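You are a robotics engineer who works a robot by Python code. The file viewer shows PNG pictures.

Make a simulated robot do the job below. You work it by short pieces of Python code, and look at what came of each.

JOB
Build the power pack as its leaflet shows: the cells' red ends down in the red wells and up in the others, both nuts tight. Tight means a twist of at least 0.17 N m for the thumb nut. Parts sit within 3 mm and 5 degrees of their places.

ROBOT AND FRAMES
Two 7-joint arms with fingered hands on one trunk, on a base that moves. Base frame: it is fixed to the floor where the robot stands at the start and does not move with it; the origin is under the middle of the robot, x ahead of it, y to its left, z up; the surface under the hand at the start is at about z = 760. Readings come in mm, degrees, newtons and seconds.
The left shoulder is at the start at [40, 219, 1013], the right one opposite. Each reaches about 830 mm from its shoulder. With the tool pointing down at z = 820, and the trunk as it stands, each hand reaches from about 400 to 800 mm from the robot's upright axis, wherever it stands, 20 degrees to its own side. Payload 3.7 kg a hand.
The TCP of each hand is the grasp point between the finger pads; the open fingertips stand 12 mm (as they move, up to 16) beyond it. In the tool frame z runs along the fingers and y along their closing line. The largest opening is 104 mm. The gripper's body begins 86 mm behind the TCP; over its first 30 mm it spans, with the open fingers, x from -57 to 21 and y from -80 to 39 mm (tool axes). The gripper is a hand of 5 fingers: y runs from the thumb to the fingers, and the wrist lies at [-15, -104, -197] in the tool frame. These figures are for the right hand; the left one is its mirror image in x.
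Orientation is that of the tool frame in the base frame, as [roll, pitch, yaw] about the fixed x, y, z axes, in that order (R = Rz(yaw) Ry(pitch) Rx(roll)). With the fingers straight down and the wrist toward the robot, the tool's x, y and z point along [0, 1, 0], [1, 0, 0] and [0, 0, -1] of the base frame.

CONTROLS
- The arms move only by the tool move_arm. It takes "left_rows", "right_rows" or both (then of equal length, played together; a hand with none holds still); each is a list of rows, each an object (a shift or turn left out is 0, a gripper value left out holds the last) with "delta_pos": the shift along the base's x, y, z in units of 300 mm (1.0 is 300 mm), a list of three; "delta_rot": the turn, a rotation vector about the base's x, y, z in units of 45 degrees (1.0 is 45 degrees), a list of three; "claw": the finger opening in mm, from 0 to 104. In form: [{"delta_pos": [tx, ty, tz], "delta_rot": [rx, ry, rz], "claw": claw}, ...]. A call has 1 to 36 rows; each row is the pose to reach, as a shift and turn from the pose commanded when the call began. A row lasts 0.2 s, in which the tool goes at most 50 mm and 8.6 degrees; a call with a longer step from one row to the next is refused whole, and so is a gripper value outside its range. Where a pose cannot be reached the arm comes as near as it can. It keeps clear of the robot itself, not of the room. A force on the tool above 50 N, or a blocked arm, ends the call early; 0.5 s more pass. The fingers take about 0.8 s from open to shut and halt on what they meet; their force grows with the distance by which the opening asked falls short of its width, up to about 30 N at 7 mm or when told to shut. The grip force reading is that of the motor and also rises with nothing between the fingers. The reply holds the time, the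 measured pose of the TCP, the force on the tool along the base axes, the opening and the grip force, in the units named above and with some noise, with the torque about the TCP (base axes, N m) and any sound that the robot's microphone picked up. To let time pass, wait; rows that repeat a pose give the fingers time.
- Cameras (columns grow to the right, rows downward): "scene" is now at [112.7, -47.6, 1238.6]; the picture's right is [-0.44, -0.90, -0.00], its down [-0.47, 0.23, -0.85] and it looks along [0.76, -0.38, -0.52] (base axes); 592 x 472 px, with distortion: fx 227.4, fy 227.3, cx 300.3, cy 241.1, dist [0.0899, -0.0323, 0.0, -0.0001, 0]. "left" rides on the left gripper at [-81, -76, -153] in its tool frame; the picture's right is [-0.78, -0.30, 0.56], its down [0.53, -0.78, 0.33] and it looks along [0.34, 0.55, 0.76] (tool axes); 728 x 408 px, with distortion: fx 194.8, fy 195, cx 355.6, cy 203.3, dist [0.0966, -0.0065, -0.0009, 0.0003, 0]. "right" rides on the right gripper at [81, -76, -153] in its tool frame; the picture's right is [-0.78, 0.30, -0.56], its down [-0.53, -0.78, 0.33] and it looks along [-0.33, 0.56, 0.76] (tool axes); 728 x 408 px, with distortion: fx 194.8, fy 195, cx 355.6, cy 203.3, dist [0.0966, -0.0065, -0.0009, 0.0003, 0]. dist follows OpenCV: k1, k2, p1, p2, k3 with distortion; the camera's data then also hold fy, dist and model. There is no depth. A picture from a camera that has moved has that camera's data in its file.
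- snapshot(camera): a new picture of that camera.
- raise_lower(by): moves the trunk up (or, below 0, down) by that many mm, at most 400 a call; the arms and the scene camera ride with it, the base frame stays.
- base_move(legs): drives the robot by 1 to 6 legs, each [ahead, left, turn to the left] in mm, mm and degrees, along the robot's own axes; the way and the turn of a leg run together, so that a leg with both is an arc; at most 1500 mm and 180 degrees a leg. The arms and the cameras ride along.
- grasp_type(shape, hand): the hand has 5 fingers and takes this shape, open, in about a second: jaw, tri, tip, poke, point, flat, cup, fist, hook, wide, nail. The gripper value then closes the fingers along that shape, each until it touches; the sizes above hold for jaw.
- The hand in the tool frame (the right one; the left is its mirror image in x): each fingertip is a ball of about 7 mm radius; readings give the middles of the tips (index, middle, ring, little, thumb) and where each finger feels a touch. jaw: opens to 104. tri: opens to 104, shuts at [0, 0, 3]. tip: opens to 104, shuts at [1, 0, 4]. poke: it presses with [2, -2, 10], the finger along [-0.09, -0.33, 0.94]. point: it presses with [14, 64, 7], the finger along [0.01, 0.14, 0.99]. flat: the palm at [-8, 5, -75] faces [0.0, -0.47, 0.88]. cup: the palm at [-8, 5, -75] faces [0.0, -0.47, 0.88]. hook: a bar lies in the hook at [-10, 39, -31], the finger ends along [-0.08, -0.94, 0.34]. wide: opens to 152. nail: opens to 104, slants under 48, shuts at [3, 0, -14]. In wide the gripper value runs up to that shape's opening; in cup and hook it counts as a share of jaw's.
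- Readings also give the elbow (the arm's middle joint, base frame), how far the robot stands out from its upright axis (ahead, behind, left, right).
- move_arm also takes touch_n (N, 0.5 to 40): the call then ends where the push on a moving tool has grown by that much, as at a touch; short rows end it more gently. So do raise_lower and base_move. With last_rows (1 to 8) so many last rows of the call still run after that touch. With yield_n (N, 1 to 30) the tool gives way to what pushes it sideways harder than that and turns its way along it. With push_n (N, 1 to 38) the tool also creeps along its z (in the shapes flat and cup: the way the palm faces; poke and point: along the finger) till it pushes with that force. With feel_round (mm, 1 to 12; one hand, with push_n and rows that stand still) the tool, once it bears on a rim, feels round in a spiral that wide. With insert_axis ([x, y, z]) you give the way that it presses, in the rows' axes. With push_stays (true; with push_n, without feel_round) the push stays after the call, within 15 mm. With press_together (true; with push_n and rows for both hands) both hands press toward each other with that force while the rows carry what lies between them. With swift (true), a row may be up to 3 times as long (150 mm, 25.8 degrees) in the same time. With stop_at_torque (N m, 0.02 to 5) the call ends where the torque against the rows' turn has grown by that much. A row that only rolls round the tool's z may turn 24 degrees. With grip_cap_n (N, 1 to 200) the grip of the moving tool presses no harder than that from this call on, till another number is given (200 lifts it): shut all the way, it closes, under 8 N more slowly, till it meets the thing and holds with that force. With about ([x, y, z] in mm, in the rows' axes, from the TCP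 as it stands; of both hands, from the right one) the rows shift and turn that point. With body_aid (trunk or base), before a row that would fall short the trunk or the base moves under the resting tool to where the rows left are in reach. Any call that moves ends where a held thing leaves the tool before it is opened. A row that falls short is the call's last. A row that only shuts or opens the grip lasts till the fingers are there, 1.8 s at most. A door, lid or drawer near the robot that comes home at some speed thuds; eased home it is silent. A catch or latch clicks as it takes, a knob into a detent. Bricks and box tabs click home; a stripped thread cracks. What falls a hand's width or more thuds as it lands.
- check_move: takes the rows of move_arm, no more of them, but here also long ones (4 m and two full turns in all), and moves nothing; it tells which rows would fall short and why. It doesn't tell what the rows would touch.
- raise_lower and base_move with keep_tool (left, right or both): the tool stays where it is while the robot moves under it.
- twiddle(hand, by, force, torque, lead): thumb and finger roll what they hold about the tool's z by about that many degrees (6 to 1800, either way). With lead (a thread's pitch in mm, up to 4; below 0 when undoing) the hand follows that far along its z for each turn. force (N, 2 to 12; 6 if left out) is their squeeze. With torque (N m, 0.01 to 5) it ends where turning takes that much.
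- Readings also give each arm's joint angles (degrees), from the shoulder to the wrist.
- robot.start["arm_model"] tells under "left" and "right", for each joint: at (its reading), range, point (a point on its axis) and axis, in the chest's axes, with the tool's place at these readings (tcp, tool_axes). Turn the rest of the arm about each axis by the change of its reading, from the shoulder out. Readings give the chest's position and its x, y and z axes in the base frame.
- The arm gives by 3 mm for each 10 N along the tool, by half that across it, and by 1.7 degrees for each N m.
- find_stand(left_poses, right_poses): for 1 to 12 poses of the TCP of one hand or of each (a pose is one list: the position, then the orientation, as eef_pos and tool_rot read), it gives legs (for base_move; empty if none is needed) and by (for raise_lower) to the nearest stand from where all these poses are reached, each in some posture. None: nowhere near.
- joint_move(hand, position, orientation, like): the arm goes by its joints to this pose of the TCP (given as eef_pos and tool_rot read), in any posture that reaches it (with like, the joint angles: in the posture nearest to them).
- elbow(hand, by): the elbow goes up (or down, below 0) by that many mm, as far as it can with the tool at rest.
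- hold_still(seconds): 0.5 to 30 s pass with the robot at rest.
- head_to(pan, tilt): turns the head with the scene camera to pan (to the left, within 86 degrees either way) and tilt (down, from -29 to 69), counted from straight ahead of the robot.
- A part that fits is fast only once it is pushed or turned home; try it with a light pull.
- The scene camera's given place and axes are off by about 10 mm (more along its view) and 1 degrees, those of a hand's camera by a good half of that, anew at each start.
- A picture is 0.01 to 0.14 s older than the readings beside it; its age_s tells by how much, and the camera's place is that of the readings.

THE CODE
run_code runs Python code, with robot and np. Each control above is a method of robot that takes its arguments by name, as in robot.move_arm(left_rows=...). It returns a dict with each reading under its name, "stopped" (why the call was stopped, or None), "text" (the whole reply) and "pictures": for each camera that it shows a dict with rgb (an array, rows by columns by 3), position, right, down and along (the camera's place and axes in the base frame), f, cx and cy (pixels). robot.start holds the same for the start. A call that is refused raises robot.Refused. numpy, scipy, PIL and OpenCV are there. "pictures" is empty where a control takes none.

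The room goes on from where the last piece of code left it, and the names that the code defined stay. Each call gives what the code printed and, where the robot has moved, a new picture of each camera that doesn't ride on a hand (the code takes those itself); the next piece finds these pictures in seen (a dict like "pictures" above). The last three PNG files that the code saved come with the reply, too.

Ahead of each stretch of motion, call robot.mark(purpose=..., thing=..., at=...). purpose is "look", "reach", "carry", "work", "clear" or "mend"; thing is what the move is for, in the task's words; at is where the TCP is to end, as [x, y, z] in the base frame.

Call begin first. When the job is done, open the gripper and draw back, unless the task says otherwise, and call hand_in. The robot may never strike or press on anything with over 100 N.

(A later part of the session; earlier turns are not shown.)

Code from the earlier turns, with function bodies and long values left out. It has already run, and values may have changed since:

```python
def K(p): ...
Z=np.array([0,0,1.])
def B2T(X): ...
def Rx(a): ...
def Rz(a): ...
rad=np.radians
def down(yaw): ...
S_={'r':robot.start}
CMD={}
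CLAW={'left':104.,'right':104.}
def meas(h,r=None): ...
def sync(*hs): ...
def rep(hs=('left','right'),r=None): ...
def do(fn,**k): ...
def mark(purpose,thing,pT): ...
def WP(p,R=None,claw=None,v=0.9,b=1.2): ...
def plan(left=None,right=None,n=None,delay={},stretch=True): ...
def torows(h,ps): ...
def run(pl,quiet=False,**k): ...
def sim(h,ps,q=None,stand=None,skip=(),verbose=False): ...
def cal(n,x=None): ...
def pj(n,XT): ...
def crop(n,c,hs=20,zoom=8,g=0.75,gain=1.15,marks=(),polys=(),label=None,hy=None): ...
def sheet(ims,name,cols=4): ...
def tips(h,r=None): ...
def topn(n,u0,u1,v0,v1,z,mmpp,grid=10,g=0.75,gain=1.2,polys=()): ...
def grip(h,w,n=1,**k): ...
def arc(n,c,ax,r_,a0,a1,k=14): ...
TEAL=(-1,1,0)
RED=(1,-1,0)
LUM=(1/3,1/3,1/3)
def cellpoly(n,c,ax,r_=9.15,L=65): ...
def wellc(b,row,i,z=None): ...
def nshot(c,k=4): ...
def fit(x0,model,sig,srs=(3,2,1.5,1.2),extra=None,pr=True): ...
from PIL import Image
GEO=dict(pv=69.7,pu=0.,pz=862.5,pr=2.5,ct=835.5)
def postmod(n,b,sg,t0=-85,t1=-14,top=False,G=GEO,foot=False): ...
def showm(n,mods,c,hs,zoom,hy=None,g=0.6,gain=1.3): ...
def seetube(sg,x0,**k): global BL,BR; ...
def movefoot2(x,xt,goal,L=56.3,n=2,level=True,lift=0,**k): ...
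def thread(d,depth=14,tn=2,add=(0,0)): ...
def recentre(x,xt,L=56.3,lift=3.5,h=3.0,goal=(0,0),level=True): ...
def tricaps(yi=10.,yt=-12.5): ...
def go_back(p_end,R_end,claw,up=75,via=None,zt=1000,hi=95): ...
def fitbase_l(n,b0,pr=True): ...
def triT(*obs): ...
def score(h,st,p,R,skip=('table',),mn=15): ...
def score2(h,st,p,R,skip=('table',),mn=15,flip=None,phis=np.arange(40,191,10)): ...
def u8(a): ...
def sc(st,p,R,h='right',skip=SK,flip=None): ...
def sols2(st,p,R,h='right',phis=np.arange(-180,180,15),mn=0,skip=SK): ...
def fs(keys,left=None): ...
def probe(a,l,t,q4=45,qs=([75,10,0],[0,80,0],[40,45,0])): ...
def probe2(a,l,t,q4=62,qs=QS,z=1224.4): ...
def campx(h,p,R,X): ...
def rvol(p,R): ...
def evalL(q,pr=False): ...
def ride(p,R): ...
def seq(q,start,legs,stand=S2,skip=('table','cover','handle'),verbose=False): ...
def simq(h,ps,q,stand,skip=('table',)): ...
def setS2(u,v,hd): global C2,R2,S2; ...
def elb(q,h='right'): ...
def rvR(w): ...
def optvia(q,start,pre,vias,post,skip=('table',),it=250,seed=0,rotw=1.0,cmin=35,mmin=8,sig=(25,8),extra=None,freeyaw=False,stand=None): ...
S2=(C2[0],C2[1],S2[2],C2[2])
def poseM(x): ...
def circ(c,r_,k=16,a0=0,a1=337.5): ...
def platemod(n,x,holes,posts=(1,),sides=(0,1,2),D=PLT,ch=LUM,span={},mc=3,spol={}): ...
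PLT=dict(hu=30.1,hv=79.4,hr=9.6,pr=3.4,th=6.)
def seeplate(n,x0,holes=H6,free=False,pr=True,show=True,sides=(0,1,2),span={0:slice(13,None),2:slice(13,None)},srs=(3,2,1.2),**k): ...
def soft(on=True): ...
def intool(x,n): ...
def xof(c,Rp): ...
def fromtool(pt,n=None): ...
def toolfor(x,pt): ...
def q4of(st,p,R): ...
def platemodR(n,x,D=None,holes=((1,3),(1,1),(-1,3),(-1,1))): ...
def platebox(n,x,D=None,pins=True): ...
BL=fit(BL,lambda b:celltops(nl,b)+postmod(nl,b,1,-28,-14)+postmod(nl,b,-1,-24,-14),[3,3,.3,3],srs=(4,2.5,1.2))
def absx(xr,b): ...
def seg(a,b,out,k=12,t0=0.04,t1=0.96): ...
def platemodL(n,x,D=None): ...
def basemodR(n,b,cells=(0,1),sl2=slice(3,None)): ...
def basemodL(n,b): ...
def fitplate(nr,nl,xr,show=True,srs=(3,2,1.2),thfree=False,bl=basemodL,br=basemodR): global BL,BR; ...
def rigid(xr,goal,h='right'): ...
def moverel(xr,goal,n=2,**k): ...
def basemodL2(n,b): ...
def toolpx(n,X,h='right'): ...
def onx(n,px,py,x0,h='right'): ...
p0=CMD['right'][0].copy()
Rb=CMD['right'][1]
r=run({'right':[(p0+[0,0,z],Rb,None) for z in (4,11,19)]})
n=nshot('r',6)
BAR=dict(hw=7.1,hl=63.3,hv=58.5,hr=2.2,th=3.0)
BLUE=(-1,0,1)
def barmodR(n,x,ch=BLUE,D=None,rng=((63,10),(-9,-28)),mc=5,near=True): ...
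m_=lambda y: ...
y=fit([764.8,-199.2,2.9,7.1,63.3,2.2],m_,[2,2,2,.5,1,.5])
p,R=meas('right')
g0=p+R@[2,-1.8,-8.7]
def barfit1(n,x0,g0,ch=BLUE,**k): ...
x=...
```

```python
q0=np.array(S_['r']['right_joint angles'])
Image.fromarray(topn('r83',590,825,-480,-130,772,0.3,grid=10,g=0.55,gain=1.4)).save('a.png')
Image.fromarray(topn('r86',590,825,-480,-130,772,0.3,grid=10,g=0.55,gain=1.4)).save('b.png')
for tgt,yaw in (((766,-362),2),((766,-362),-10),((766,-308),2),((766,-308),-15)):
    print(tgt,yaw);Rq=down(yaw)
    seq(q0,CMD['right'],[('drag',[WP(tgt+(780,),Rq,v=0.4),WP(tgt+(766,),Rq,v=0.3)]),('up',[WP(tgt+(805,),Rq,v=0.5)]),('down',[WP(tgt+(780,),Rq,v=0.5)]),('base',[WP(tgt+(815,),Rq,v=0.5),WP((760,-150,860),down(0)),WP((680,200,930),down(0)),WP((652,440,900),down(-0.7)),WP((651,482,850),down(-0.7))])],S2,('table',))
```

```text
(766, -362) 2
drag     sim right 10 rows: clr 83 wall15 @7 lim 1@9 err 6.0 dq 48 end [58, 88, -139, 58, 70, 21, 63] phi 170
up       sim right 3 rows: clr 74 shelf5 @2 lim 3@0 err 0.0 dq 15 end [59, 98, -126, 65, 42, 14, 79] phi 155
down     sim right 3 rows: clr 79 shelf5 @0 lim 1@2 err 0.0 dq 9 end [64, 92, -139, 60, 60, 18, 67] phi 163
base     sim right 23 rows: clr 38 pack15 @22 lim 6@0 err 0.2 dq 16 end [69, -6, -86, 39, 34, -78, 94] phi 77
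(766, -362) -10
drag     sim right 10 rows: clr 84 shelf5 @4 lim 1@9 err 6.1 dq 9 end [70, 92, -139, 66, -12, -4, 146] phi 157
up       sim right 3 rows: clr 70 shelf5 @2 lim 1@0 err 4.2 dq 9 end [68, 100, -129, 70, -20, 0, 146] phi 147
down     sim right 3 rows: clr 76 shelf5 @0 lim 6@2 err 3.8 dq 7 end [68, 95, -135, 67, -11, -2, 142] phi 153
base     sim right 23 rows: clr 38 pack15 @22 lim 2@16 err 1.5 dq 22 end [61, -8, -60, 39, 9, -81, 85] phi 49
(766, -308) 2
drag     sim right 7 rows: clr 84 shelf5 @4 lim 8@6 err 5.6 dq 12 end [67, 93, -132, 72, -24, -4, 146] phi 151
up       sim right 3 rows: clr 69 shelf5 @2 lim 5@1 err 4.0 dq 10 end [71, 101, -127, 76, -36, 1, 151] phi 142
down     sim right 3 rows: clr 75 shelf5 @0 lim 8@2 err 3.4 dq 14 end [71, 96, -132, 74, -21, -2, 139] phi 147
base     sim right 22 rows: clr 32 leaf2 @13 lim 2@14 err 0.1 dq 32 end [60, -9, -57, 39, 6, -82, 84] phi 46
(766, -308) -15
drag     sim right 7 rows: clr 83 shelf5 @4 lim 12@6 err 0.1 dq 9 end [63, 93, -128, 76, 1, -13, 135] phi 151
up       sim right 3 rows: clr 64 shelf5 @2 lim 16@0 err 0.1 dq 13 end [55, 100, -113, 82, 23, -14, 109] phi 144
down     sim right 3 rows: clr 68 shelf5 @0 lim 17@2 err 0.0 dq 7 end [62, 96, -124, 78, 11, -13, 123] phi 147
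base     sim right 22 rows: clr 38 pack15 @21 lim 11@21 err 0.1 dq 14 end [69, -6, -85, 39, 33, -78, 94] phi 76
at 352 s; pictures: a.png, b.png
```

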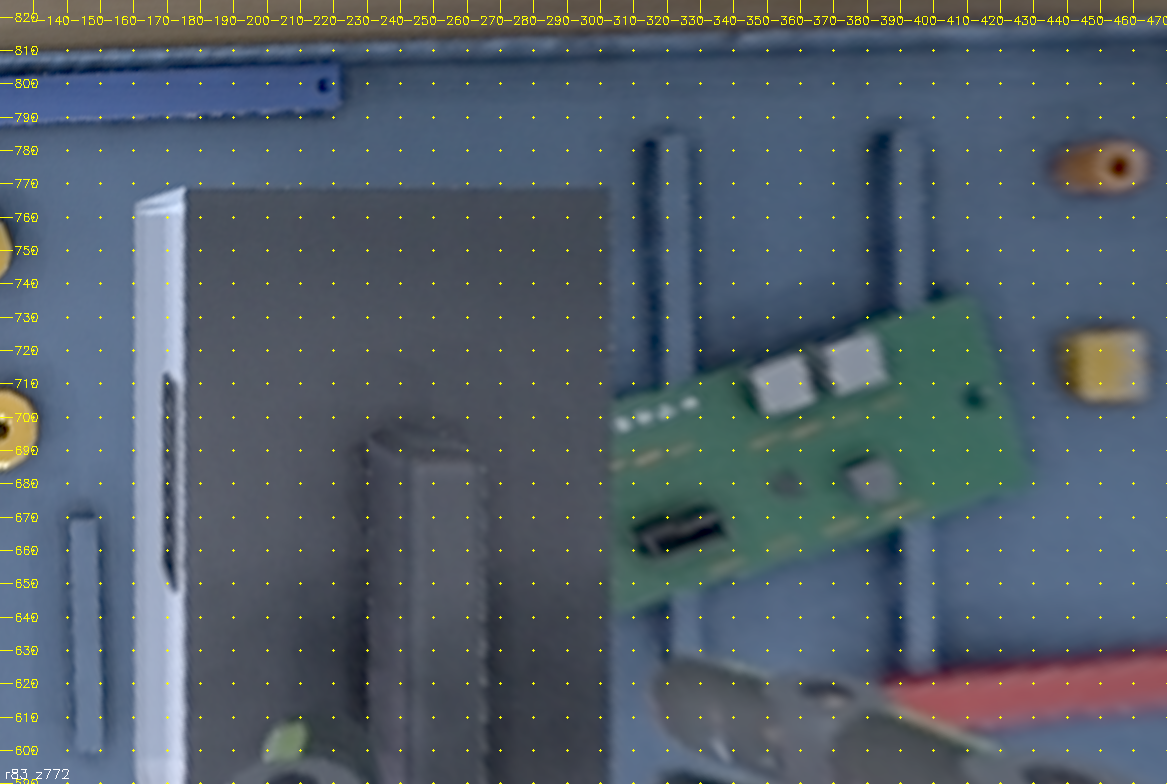

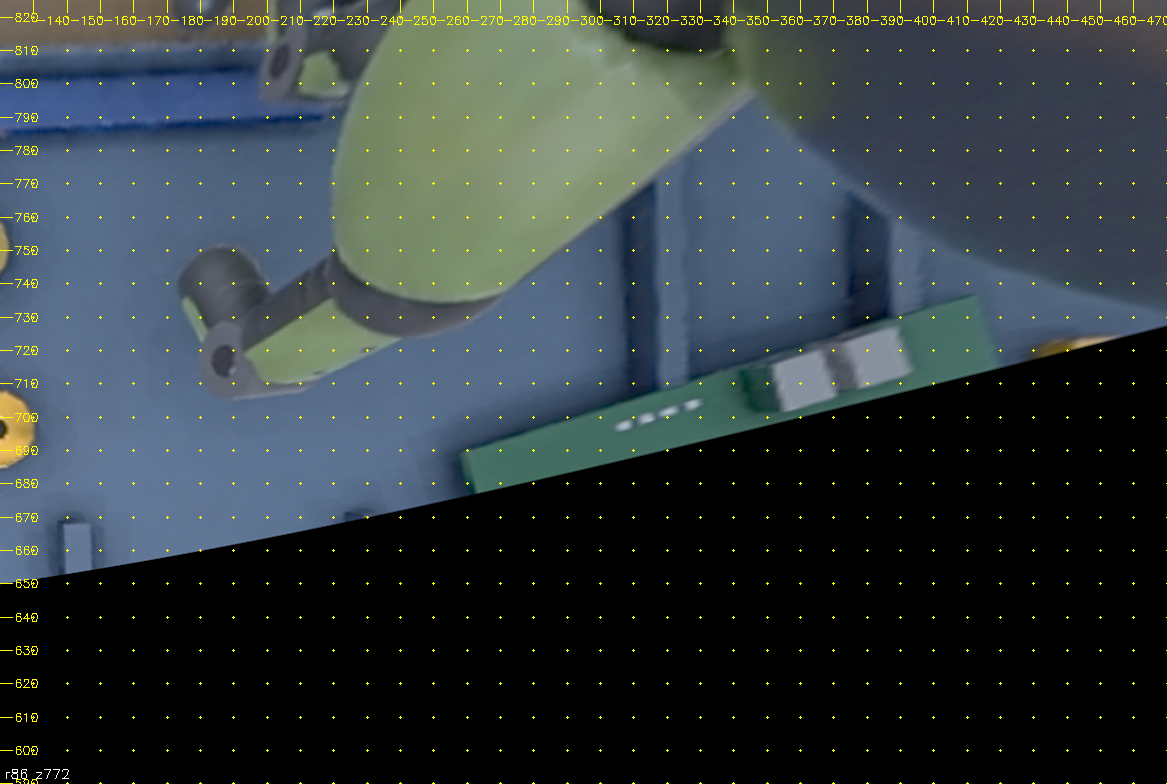

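```python
for tgt,yaw in (((767,-367),-15),((766,-367),-18),((768,-360),-18)):
    print(tgt,yaw);Rq=down(yaw)
    seq(q0,CMD['right'],[('drag',[WP((772,-290,779),down(yaw*.7),v=0.4),WP(tgt+(780,),Rq,v=0.4),WP(tgt+(766,),Rq,v=0.3)]),('up',[WP(tgt+(805,),Rq,v=0.5)]),('down',[WP(tgt+(780,),Rq,v=0.5)]),('base',[WP(tgt+(815,),Rq,v=0.5),WP((760,-150,860),down(-15)),WP((680,200,930),down(-5)),WP((652,440,900),down(-0.7)),WP((651,482,850),down(-0.7))])],S2,('table',),verbose=0)
```

```text
(767, -367) -15
drag     sim right 10 rows: clr 85 shelf5 @5 lim 3@9 err 4.5 dq 8 end [67, 91, -137, 65, -2, -4, 141] phi 158
up       sim right 3 rows: clr 68 shelf5 @2 lim 3@0 err 2.7 dq 10 end [55, 99, -120, 71, 0, -3, 134] phi 151
down     sim right 3 rows: clr 74 shelf5 @0 lim 9@2 err 2.5 dq 6 end [64, 94, -131, 67, 0, -3, 136] phi 154
base     sim right 23 rows: clr 38 pack15 @22 lim 2@15 err 0.2 dq 29 end [63, -7, -68, 39, 17, -81, 88] phi 58
(766, -367) -18
drag     sim right 10 rows: clr 85 shelf5 @5 lim 3@9 err 2.3 dq 19 end [67, 91, -138, 66, -12, -6, 154] phi 158
up       sim right 3 rows: clr 67 shelf5 @2 lim 2@0 err 0.1 dq 22 end [43, 98, -109, 72, -1, -5, 140] phi 154
down     sim right 3 rows: clr 72 shelf5 @0 lim 7@2 err 0.0 dq 12 end [65, 95, -133, 68, -15, -5, 154] phi 155
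base     sim right 23 rows: clr 38 pack15 @22 lim 2@15 err 0.1 dq 22 end [63, -7, -67, 39, 16, -81, 88] phi 56
(768, -360) -18
drag     sim right 10 rows: clr 85 shelf5 @5 lim 3@9 err 2.3 dq 10 end [68, 92, -138, 67, -1, -6, 143] phi 157
up       sim right 3 rows: clr 67 shelf5 @2 lim 2@0 err 0.1 dq 21 end [46, 98, -111, 73, 12, -6, 125] phi 152
down     sim right 3 rows: clr 72 shelf5 @0 lim 7@2 err 0.0 dq 11 end [67, 95, -133, 69, -3, -6, 141] phi 153
base     sim right 23 rows: clr 38 pack15 @22 lim 5@15 err 0.2 dq 19 end [66, -6, -75, 39, 24, -80, 91] phi 66
at 352 s; pictures: none, as the robot has not moved
```

```python
Rq=down(-15);p0=CMD['right'][0].copy()
w=[WP((766,-265,777.5),down(-7),v=0.4),WP((764.6,-314,777),Rq,v=0.35,b=0.3),WP((764.6,-317.5,769),Rq,v=0.2)]
ps=plan(right=w)['right'];q1=sim('right',ps,skip=('table',))
Rl=Rz(rad(-15))@Rx(rad(-5.8))@down(0)
seq(q1,ps[-1][:2],[('up',[WP((764,-312,800),Rl,v=0.5)]),('down',[WP((764,-312,779),Rl,v=0.5)]),('base',[WP((764,-308,815),Rl,v=0.5),WP((760,-150,860),down(-15)),WP((680,200,930),down(-5)),WP((652,440,900),down(-0.7)),WP((651,482,850),down(-0.7))])],S2,('table',))
ck=robot.check_move(right_rows=torows('right',ps))['text'];print(ck[:60])
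if 'every row is in reach' in ck:
    mark('mend','blue bar',(764.6,-317.5,765))
    r=run({'right':ps});print(r.get('right_touch'))
    n=nshot('r',6);p,R=meas('right');g0=p+R@[2,-1.8,-8.7];x=barfit1(n,list(g0+[0,3,0])+[-15,-8,0],g0)
    Image.fromarray(topn(n,700,820,-400,-230,773,0.15,grid=10,g=0.55,gain=1.4,polys=[m[1] for m in barmodR(n,x)])).save('a.png')
```

```text
sim right 7 rows: clr 82 shelf5 @4 lim 13@6 err 0.1 dq 7 end [63, 95, -127, 77, 4, -13, 130] phi 149
up       sim right 3 rows: clr 69 shelf5 @2 lim 17@0 err 0.0 dq 16 end [55, 98, -112, 83, 27, -21, 102] phi 142
down     sim right 2 rows: clr 76 shelf5 @0 lim 23@1 err 0.0 dq 5 end [56, 95, -117, 80, 20, -20, 111] phi 146
base     sim right 22 rows: clr 38 pack15 @21 lim 11@21 err 0.1 dq 14 end [71, -6, -90, 39, 38, -77, 96] phi 82
every row is in reach
right fingertips at the last pose, as 
t 354.2 chest [ 139.9   96.7 1221.2] hd 39.8 ['right_touch: [[0.1, 4.6, -8.7], -, -, -, [-0.2, -8.8, -7.4]]', "right joints allow a turn about the tool's z of: [120.0, 0.0]"]
  right [ 763.7 -318.3  765.6] err [-0.9 -0.8 -3.4] [-0.2  0.1  0.3] F [-0.3  0.3  0.1] w 8.2 g 5.0 | q [62, 94, -127, 76, 2, -12, 133] phi 150 clr 57 table15
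[[0.1, 4.6, -8.7], None, None, None, [-0.2, -8.8, -7.4]]
fit [762.46, -313.09, 774.12, -14.08, -7.68, -7.46] sd [0.4, 0.25, 0.89, 0.8, 2.81, 2.82] n 68/73 med 0.17
at 354 s; pictures: scene, a.png
```

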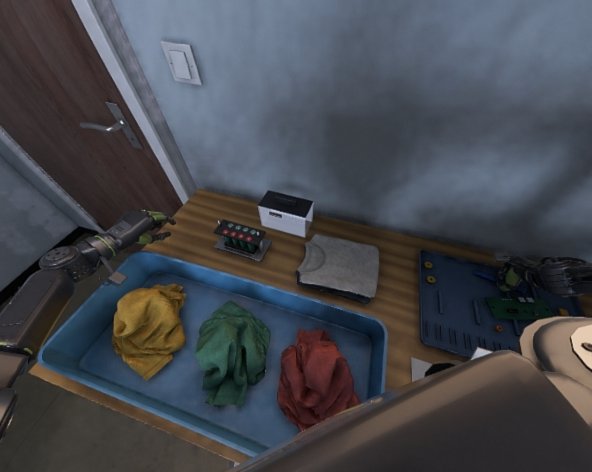

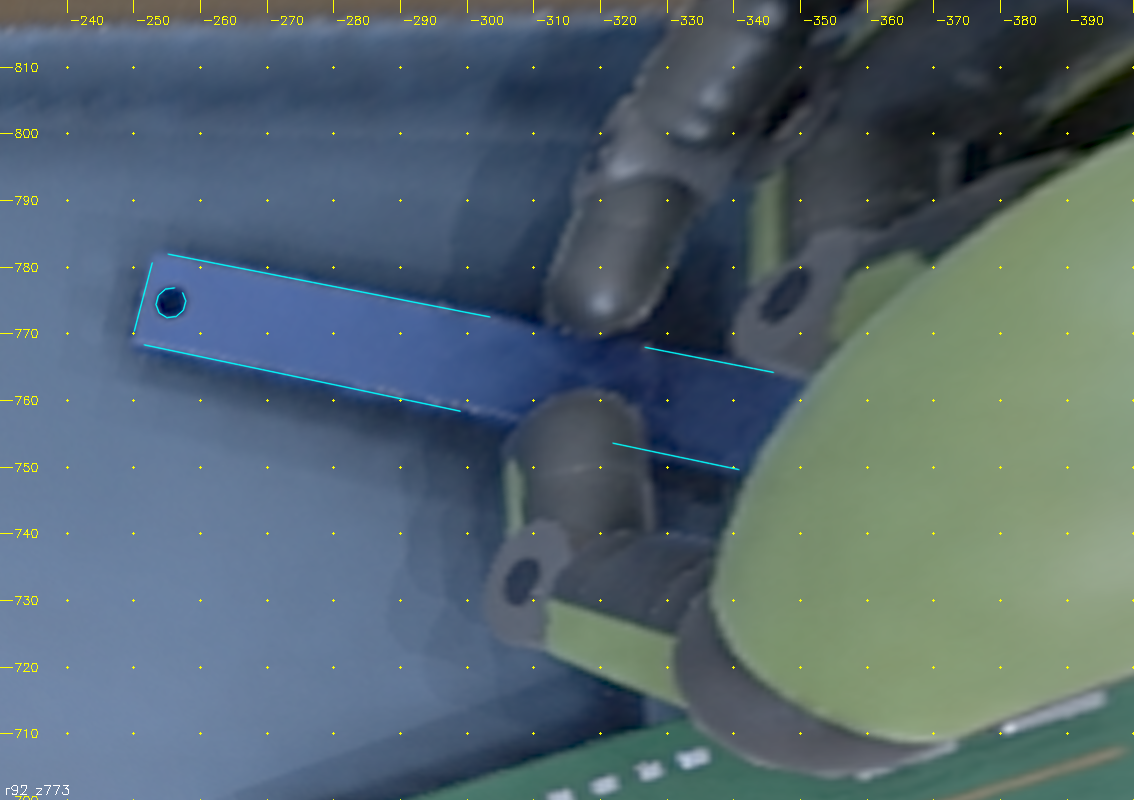

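```python
p0=CMD['right'][0].copy()
r=grip('right',22);print(r.get('right_touch'))
r=run(plan(right=[WP(p0+[0,0,10],Rq,v=0.3,b=0.1),WP((763.5,-311.5,803),Rl,v=0.5)]))
r=do('grasp_type',shape='tri',hand='right');CLAW['right']=104.;rep(('right',))
n=nshot('r',6);print(n)
Image.fromarray(topn(n,700,820,-400,-230,773,0.15,grid=10,g=0.55,gain=1.4)).save('a.png')
```

```text
t 355.5 chest [ 140.    96.5 1221.2] hd 39.8 ['left_mean force: [0.02, -0.15, -0.01]', 'right_mean force: [0.2, 0.02, -0.04]', "right joints allow a turn about the tool's z of: [120.0, 0.0]"]
  right [ 763.7 -318.3  765.4] err [-0.9 -0.8 -3.6] [-0.2  0.1  0.3] F [-0.   0.8 -0.2] w 22.2 g 0.1 | q [62, 94, -127, 76, 2, -12, 133] phi 150 clr 57 table15
None
t 357.2 chest [ 139.9   96.5 1221.2] hd 39.8 ["right joints allow a turn about the tool's z of: [130.0, -90.0]"]
  right [ 762.  -310.2  798.9] err [-1.5  1.3 -4.1] [ 0.4 -0.2  0.2] F [ 0.4  1.  -0.3] w 22.3 g 0.1 | q [52, 99, -109, 85, 26, -22, 103] phi 142 clr 65 shelf5
t 358.1 chest [ 140.    96.5 1221.2] hd 39.8 []
  right [ 762.1 -310.4  799. ] err [-1.4  1.1 -4. ] [ 0.4 -0.2  0.2] F [-0.7 -1.5  0.1] w 97.2 g 0.0 | q [52, 99, -109, 85, 26, -22, 103] phi 142 clr 65 shelf5
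r93
at 358 s; pictures: scene, a.png
```

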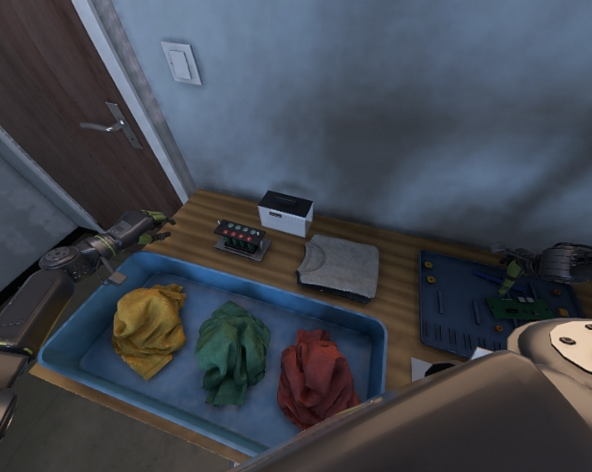

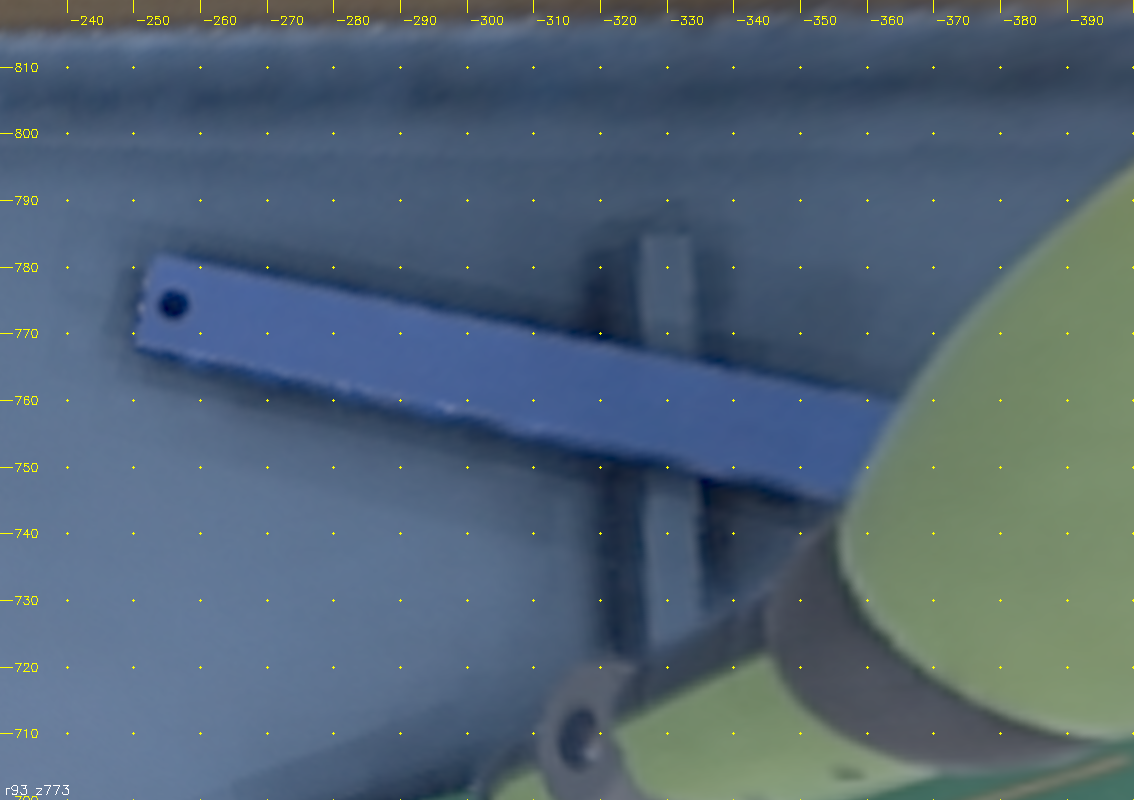

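```python
sync('right')
def exb(x):
    c,Rq_=poseM(x);return [((c+Rq_@[0,62.9,0])[2]-767.3)/0.7,(x[4]+5.9)/0.5,x[5]/1.5]
x=fit([763,-314,773.7,-14,-5.9,0],lambda x:barmodR(n,x,rng=((62,5),(5,-40))),[4,4,4,5,5,5],srs=(4,2.5,1.2),extra=exb)
c,Rbar=poseM(np.r_[x[:5],0]);Rl=Rbar@down(0);g=c+Rbar@[0.5,9.5,5.6];print(g)
r=run(plan(right=[WP(g+[0,0,14],Rl,24,v=0.2,b=0.05),WP(g+[0,0,12],Rl,21,v=0.1)],n=5));print(r['right_fingertips'])
n=nshot('r',6)
x=fit(x,lambda x:barmodR(n,x,rng=((62,25),(-14,-30))),[4,4,4,5,5,5],srs=(4,2.5,1.2),extra=exb);c,Rbar=poseM(np.r_[x[:5],0])
print(((tips('right')-c)@Rbar).round(1))
Image.fromarray(topn(n,720,810,-370,-240,773,0.13,grid=10,g=0.55,gain=1.4,polys=[m[1] for m in barmodR(n,x)])).save('a.png')
```

```text
fit [761.55, -313.71, 774.47, -14.11, -6.14, -2.03] sd [0.32, 0.27, 0.82, 0.27, 0.48, 1.13] n 73/73 med 0.15
[ 764.5 -304.1  779. ]
t 361.8 chest [ 140.    96.5 1221.2] hd 39.8 ["right joints allow a turn about the tool's z of: [130.0, -90.0]"]
  right [ 763.3 -305.2  793.2] err [-1.2 -1.1  2.2] [-0.2  0.2 -0.1] F [0.1 0.2 0.5] w 22.9 g 4.2 | q [51, 98, -109, 85, 25, -23, 103] phi 142 clr 71 shelf5
[[8.8, 18.3, 4.0], [-8.4, 18.3, 4.1], [-25.0, -6.9, -56.5], [-36.3, -7.9, -61.4], [-0.7, -20.3, 4.0]]
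fit [762.0, -313.97, 774.08, -13.89, -5.96, -1.04] sd [0.36, 0.32, 0.84, 0.29, 0.49, 1.17] n 60/73 med 0.11
[[ 17.5  15.5  15.8]
 [ 17.4  -1.7  15.9]
 [ -7.7 -17.7  76.6]
 [ -8.8 -29.   81.6]
 [-21.2   6.2  16. ]]
at 362 s; pictures: scene, a.png
```

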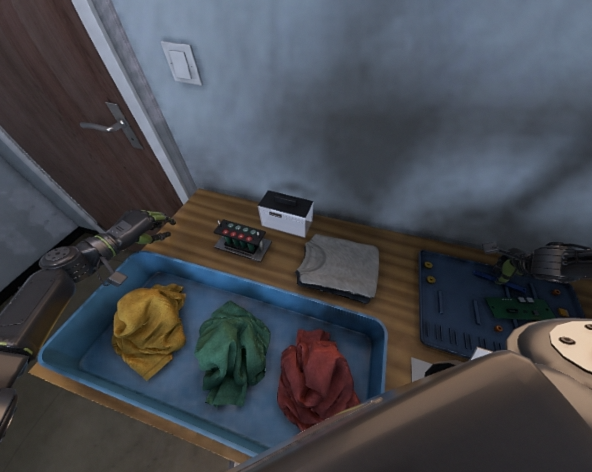

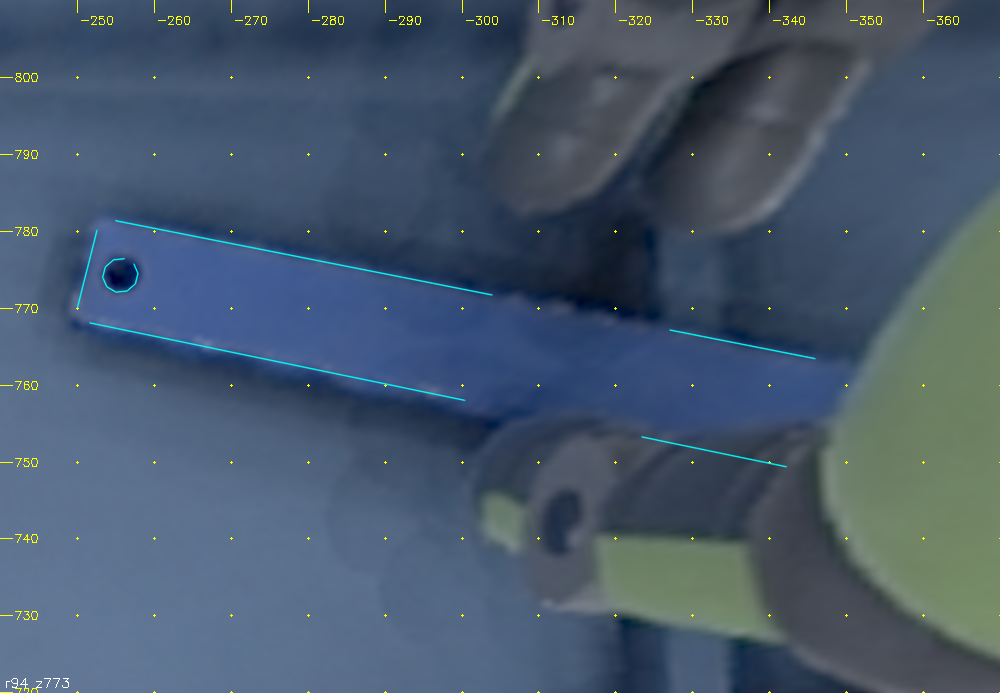

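```python
p0=CMD['right'][0].copy();d=Rbar@[1.5,2.5,0];nz=Rbar[:,2]
r=run({'right':[(p0+d*0.7-nz*4,Rl,None),(p0+d-nz*9,Rl,None),(p0+d-nz*12.5,Rl,None),(p0+d-nz*14.8,Rl,None)]},touch_n=2)
print(((tips('right')-c)@Rbar).round(1),r.get('right_touch'))
```

```text
t 362.9 chest [ 140.    96.5 1221.2] hd 39.8 ["right joints allow a turn about the tool's z of: [120.0, -80.0]"]
  right [ 767.3 -303.   779.5] err [1.1 0.5 3.5] [-0.1  0.  -0.2] F [-0.  -0.1 -0.5] w 20.5 g 0.0 | q [51, 95, -111, 82, 22, -22, 108] phi 144 clr 70 table15
[[ 20.8  19.9   2.6]
 [ 19.6   1.8   2.9]
 [ -5.1 -13.2  61.2]
 [ -5.6 -24.7  68.2]
 [-15.2  11.7   3.6]] None
at 363 s; pictures: scene
```

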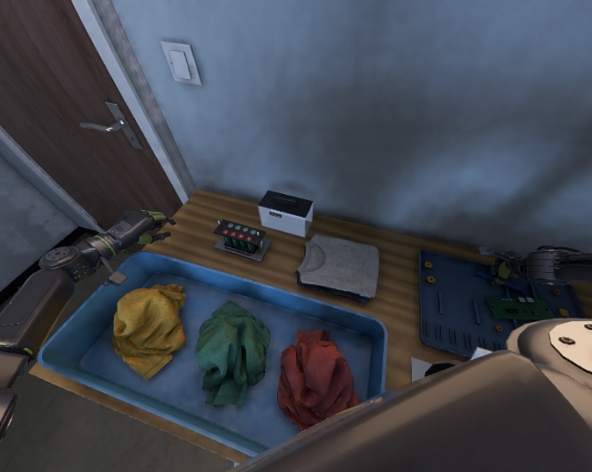

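```python
p0=CMD['right'][0].copy()
r=run({'right':[(p0+Rbar@[-1.3,-0.5,-2.0],Rl,None)]},touch_n=2,quiet=True);print(r['stopped'])
r=grip('right',0,grip_cap_n=7);print(((tips('right')-c)@Rbar).round(1),r['right_fingertips'])
n=nshot('r',6)
sheet([crop(n,(345,240),70,8,hy=55,g=0.5,gain=1.4)],'a.png',1)
```

```text
stopped in row 1 (right hand): the force on the tool changed by as much as was asked; the commanded pose now lies on the row's line, as far along as the tool got
t 365.2 chest [ 139.9   96.7 1221.2] hd 39.8 ['left_mean force: [0.07, 0.04, -0.29]', 'right_mean force: [0.06, -0.06, 0.82]', 'right_touch: [[9.3, 6.6, 3.7], [-8.0, 7.0, 3.7], -, -, [-0.1, -7.9, 4.4]]', "right joints allow a turn about the tool's z of: [120.0, -80.0]"]
  right [ 766.9 -303.2  776.9] err [ 0.8  0.9 -1.7] [ 0.1  0.1 -0. ] F [0.3 0.3 0.5] w 10.0 g 7.2 | q [51, 95, -111, 82, 22, -22, 109] phi 144 clr 69 table15
[[ 13.7  20.4   0.2]
 [ 14.3   2.5   0.6]
 [ -5.1 -12.9  64.4]
 [ -6.2 -24.2  70.3]
 [-11.4  10.9   0.8]] [[9.2, 11.5, 3.7], [-8.7, 12.2, 3.5], [-24.6, -7.1, -60.2], [-36.0, -8.2, -66.1], [-0.5, -13.6, 3.2]]
at 365 s; pictures: scene, a.png
```

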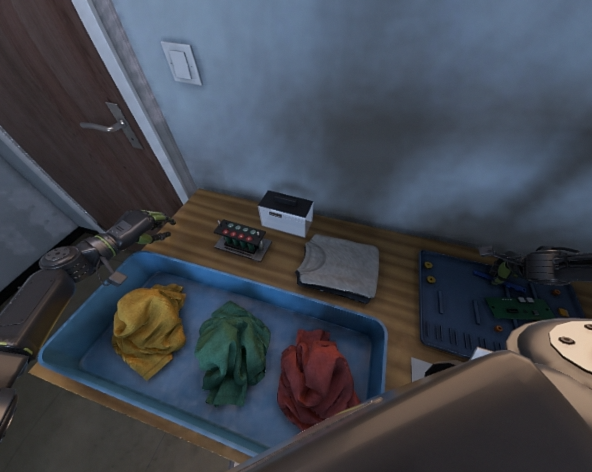

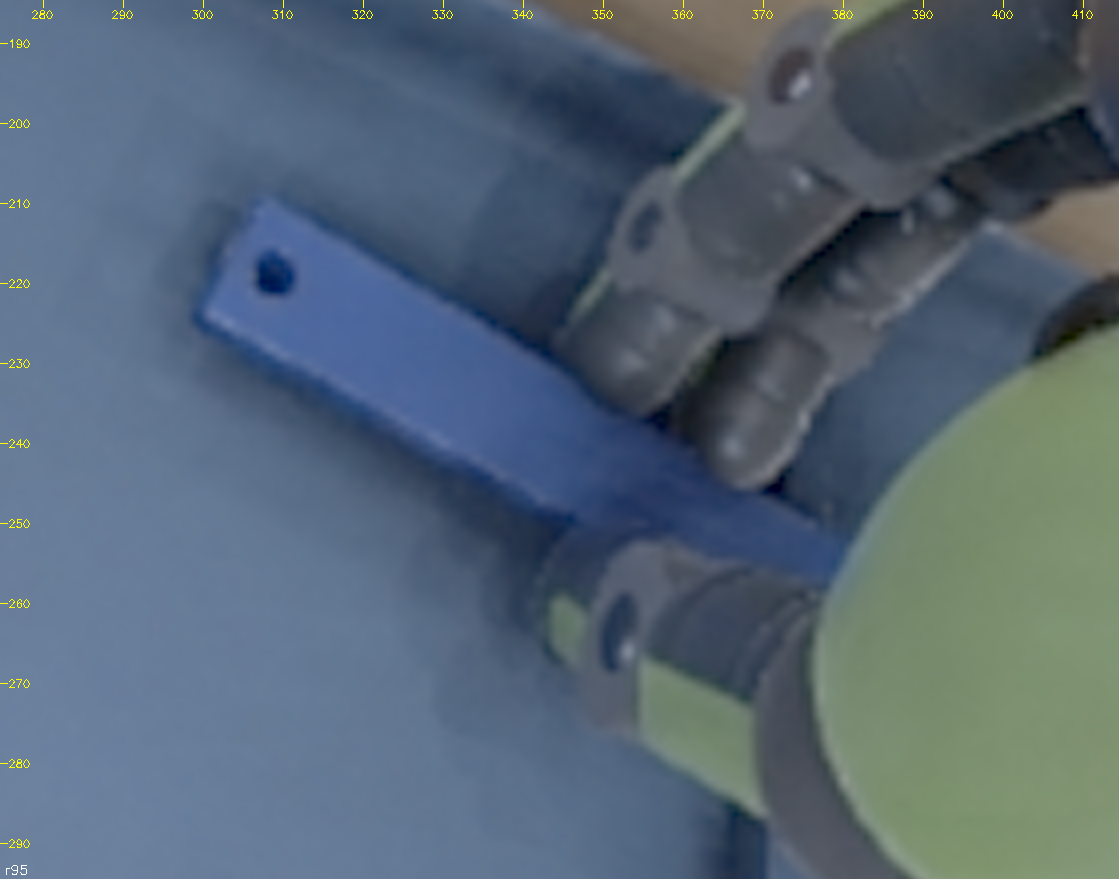

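```python
nl=nshot('l',10)
PLT['th']=8.
def basemodL3(n,b,G=GEO):
    """base with plate on, left camera"""
    o=postmod(n,b,1,-22,-2)+postmod(n,b,-1,-14,-2)
    for i in range(4):
        c=wellc(b[:3],'front',i)*[1,1,0]+[0,0,835.5+b[3]]
        o.append((n,*arc(n,c-Z*54.8,Z,9.1,-70,70,8),TEAL,1,8))
    return o
def plateonL(n,x,mc=5):
    c,R=poseM(x);T=lambda X:c+X@R.T;hu,hv,th=PLT['hu'],PLT['hv'],8.;o=[]
    def add(s,ch,pol,mc): o.append((n,T(s[0]),T(s[1]),ch,pol,mc))
    add(seg([-hu,hv,0],[-hu,-hv,0],[0,0,1],30),LUM,-1,2.5)
    add(seg([hu,hv,0],[hu,-hv,0],[0,0,1],30),LUM,-1,8)
    add(seg([hu,-hv,0],[-hu,-hv,0],[0,-1,1],14),LUM,-1,8)
    add(seg([hu,hv,-th],[-hu,hv,-th],[0,1,-1],10),LUM,-1,8)
    add(seg([-hu,-hv,0],[-hu,-hv,-th],[0,-1,0],5,.2,.8),LUM,-1,6)
    for b in (3,1,-1,-3): add(circ([-14.9,14.*b,0],9.0,16),RED,1,15)
    return o
xL=fit(absx([0,0,835.5,0,0,0],BL),lambda x:plateonL(nl,x)+postmod(nl,[x[0],x[1],x[3],x[2]-835.5],1,-20,-2)+postmod(nl,[x[0],x[1],x[3],x[2]-835.5],-1,-14,-2),[2,2,2,.4,.3,.3],srs=(3,2,1.2))
def pinpolys(n,x,r_=1.6,h=6,pv=58.5):
    c,R=poseM(x);return sum([cellpoly(n,c+R@[a*14.9,b*pv,h],Z,r_,h) for a in (1,-1) for b in (1,-1)],[])
c_,R_=poseM(xL)
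ims=[crop(nl,pj(nl,c_+R_@[0,b*60,4])[0],18,24,g=0.5,gain=1.3,polys=pinpolys(nl,xL)) for b in (1,-1)]+[crop(nl,pj(nl,c_+R_@[0,b*60,4])[0],18,24,g=0.5,gain=1.3) for b in (1,-1)]
sheet(ims,'a.png',2)
```

```text
fit [639.03, 481.46, 833.93, -1.02, -0.19, -0.62] sd [0.48, 0.25, 0.22, 0.25, 0.12, 0.15] n 155/217 med 0.16
at 365 s; pictures: a.png
```

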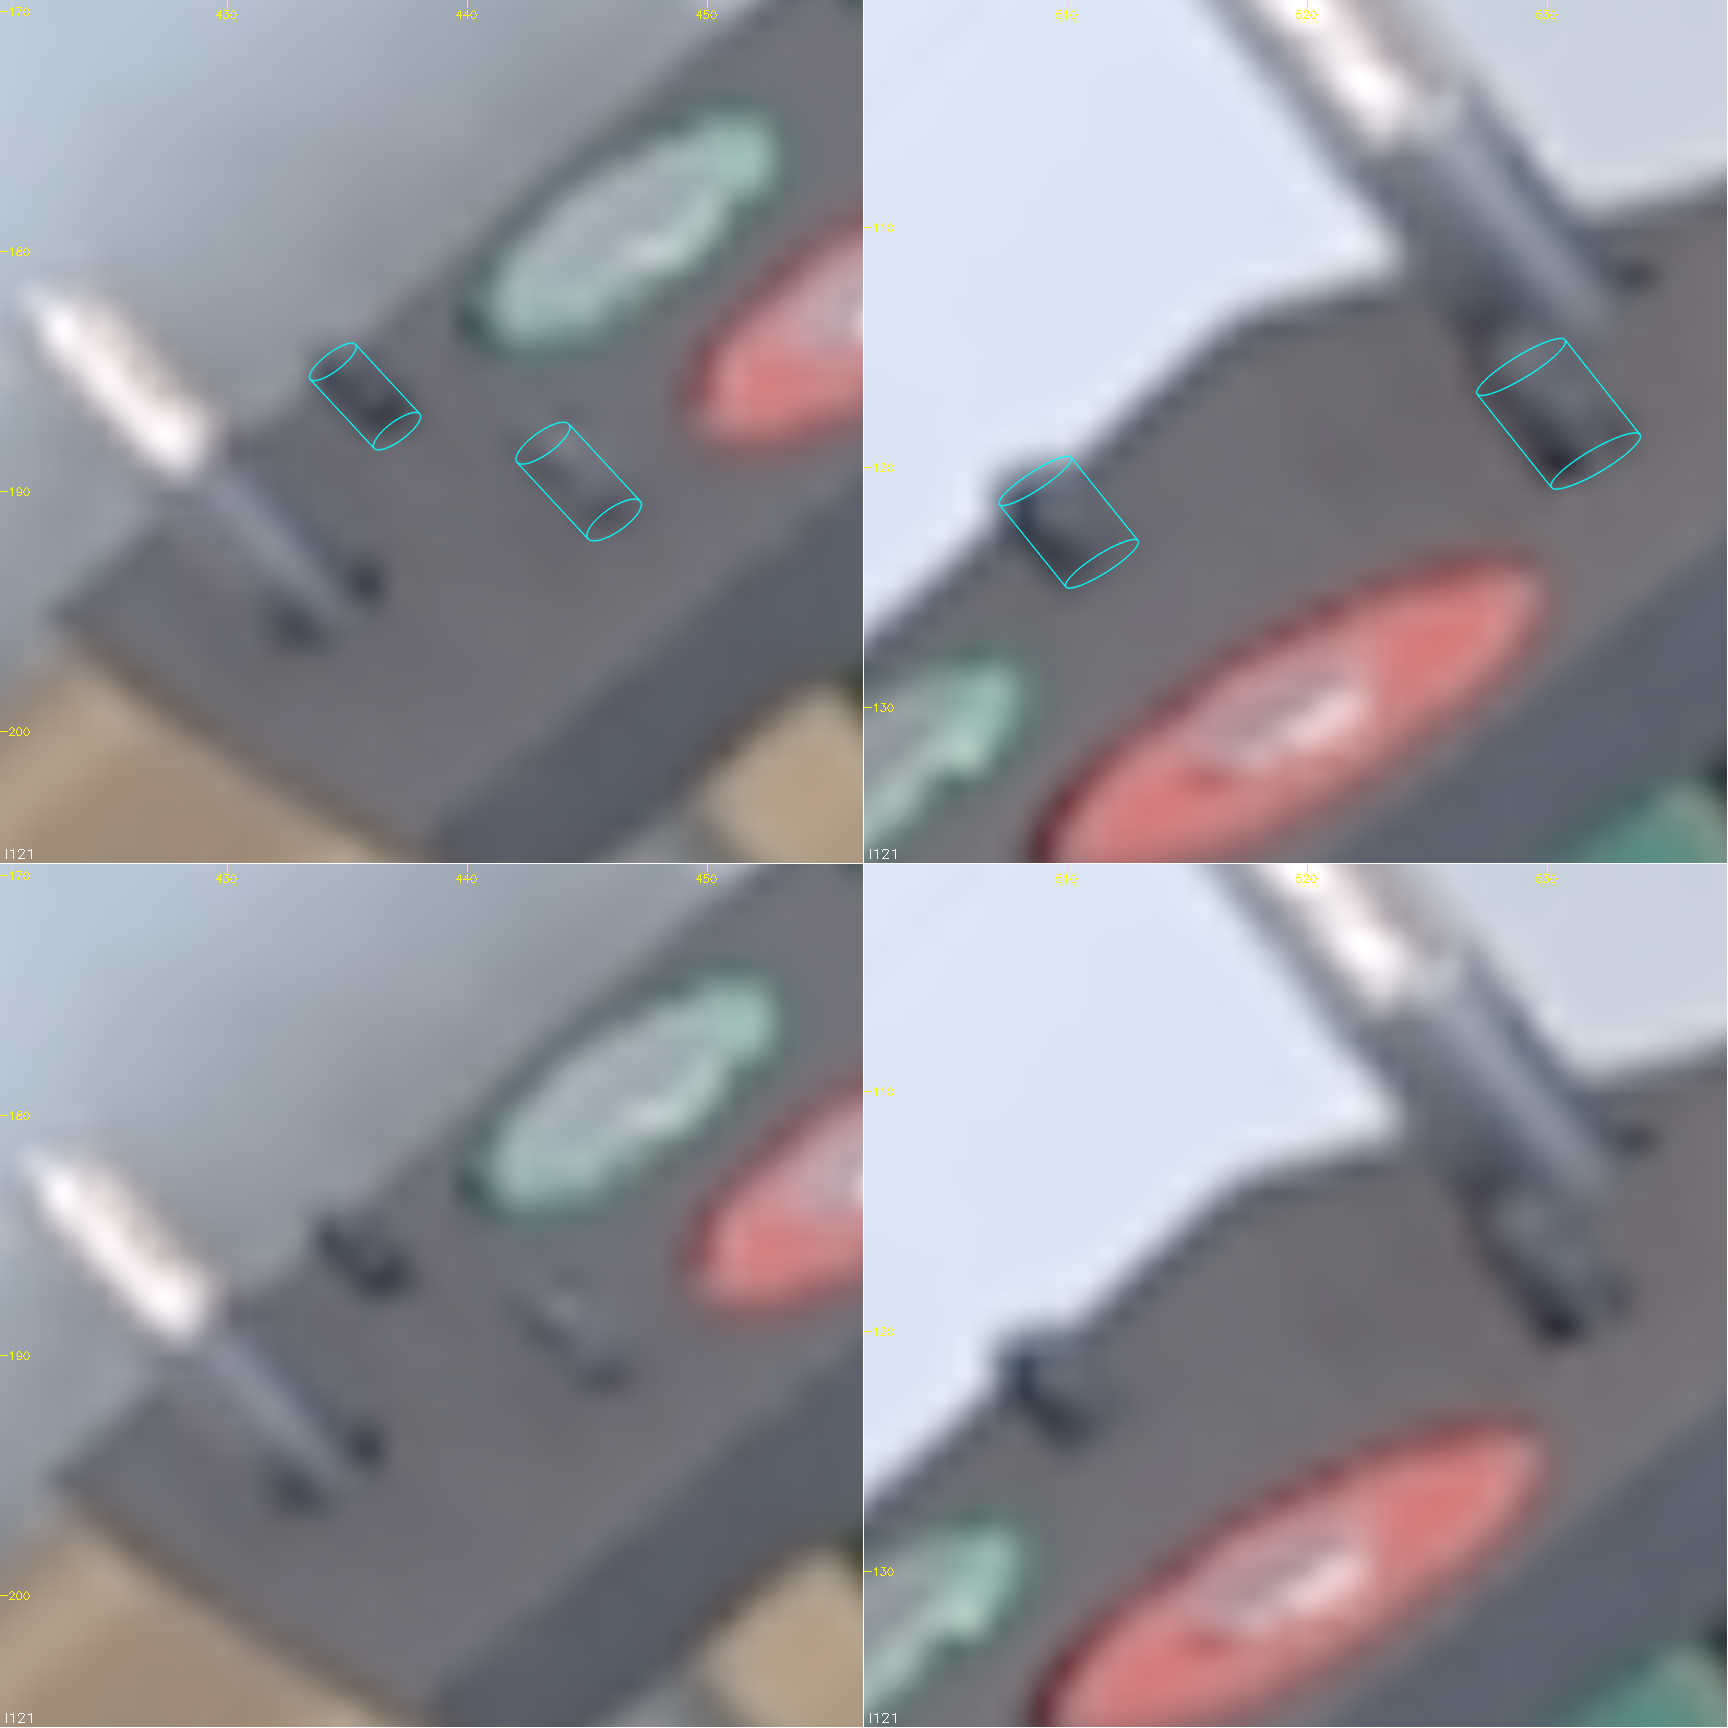

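```python
p0=CMD['right'][0].copy()
r=run({'right':[(p0,Rl,17),(p0+nz*2.2,Rl,17)]},quiet=True)
r=grip('right',0,grip_cap_n=7);print(((tips('right')-c)@Rbar).round(1),r['right_fingertips'])
```

```text
t 367.2 chest [ 139.9   96.9 1221.8] hd 39.8 ['left_mean force: [0.03, -0.08, -0.18]', 'right_mean force: [0.2, 0.02, 1.45]', 'right_touch: [[8.2, 5.2, 7.5], [-8.8, 5.8, 9.3], -, -, [-2.0, -8.0, 8.9]]', "right joints allow a turn about the tool's z of: [120.0, -80.0]"]
  right [ 766.4 -303.8  782.2] err [0.3 0.  1.4] [0.1 0.2 0.1] F [ 0.3 -0.1  3.5] w 8.2 g 5.2 | q [51, 96, -110, 82, 24, -22, 106] phi 144 clr 75 table15
[[  9.5  17.8   5.8]
 [ 11.    1.    6.1]
 [ -4.7 -14.3  69.1]
 [ -5.7 -26.5  74.3]
 [ -5.7   9.7   7.6]] [[7.8, 7.6, 3.4], [-9.0, 9.2, 3.1], [-24.5, -6.7, -59.8], [-36.7, -7.7, -65.0], [-0.3, -7.6, 1.6]]
at 367 s; pictures: scene
```

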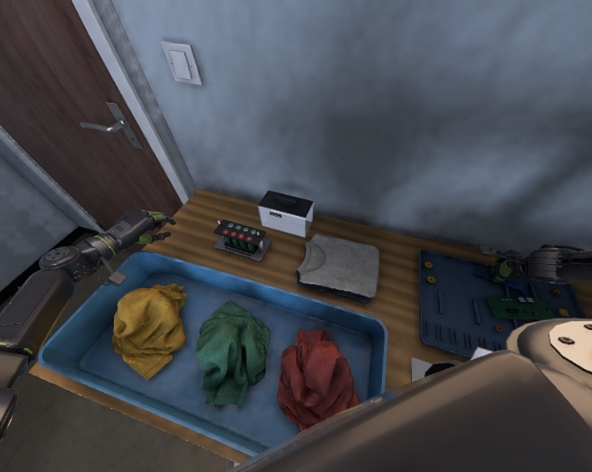

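```python
p0=CMD['right'][0].copy()
r=run({'right':[(p0,Rl,18),(p0-nz*1.2,Rl,18)]});print(((tips('right')-c)@Rbar).round(1),r.get('right_touch'))
n=nshot('r',6)
x2=fit(x,lambda x:barmodR(n,x,rng=((62,25),(-14,-30))),[4,4,4,5,5,5],srs=(4,2.5,1.2),extra=exb)
```

```text
t 368.9 chest [ 137.4   97.7 1219.5] hd 39.8 ['right_touch: [-, -, -, -, [-1.4, -16.4, 9.3]]', "right joints allow a turn about the tool's z of: [120.0, -80.0]"]
  right [ 765.9 -303.7  781.9] err [-0.2  0.3  2.3] [ 0.2  0.3 -0. ] F [ 0.8 -0.1  8.4] w 20.3 g 0.1 | q [51, 95, -110, 82, 24, -21, 106] phi 144 clr 72 table15
[[ 17.2  17.9   5.1]
 [ 17.6   2.4   4.8]
 [ -4.9 -14.9  64.2]
 [ -6.1 -25.8  70.5]
 [-15.9   8.9   7. ]] [None, None, None, None, [-1.4, -16.4, 9.3]]
fit [761.79, -316.72, 773.81, -16.98, -5.9, -0.14] sd [0.48, 0.41, 0.86, 0.48, 0.49, 1.43] n 10/73 med 0.14
at 369 s; pictures: scene
```

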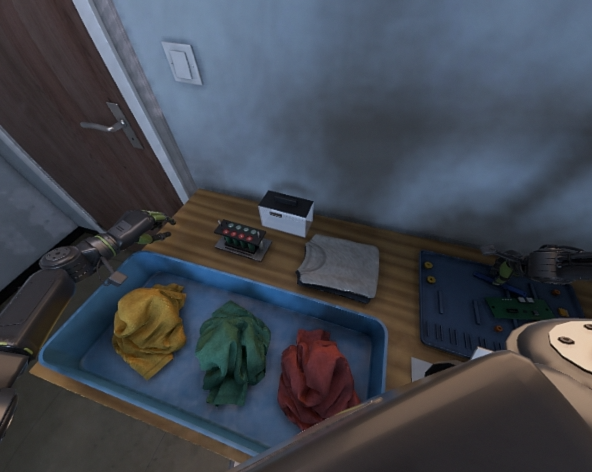

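```python
Image.fromarray(topn(n,700,810,-380,-230,773,0.13,grid=10,g=0.55,gain=1.4,polys=[m[1] for m in barmodR(n,x)])).save('a.png')
sheet([crop(n,(345,245),75,8,hy=60,g=0.5,gain=1.4)],'b.png',1)
```

```text
at 369 s; pictures: a.png, b.png
```

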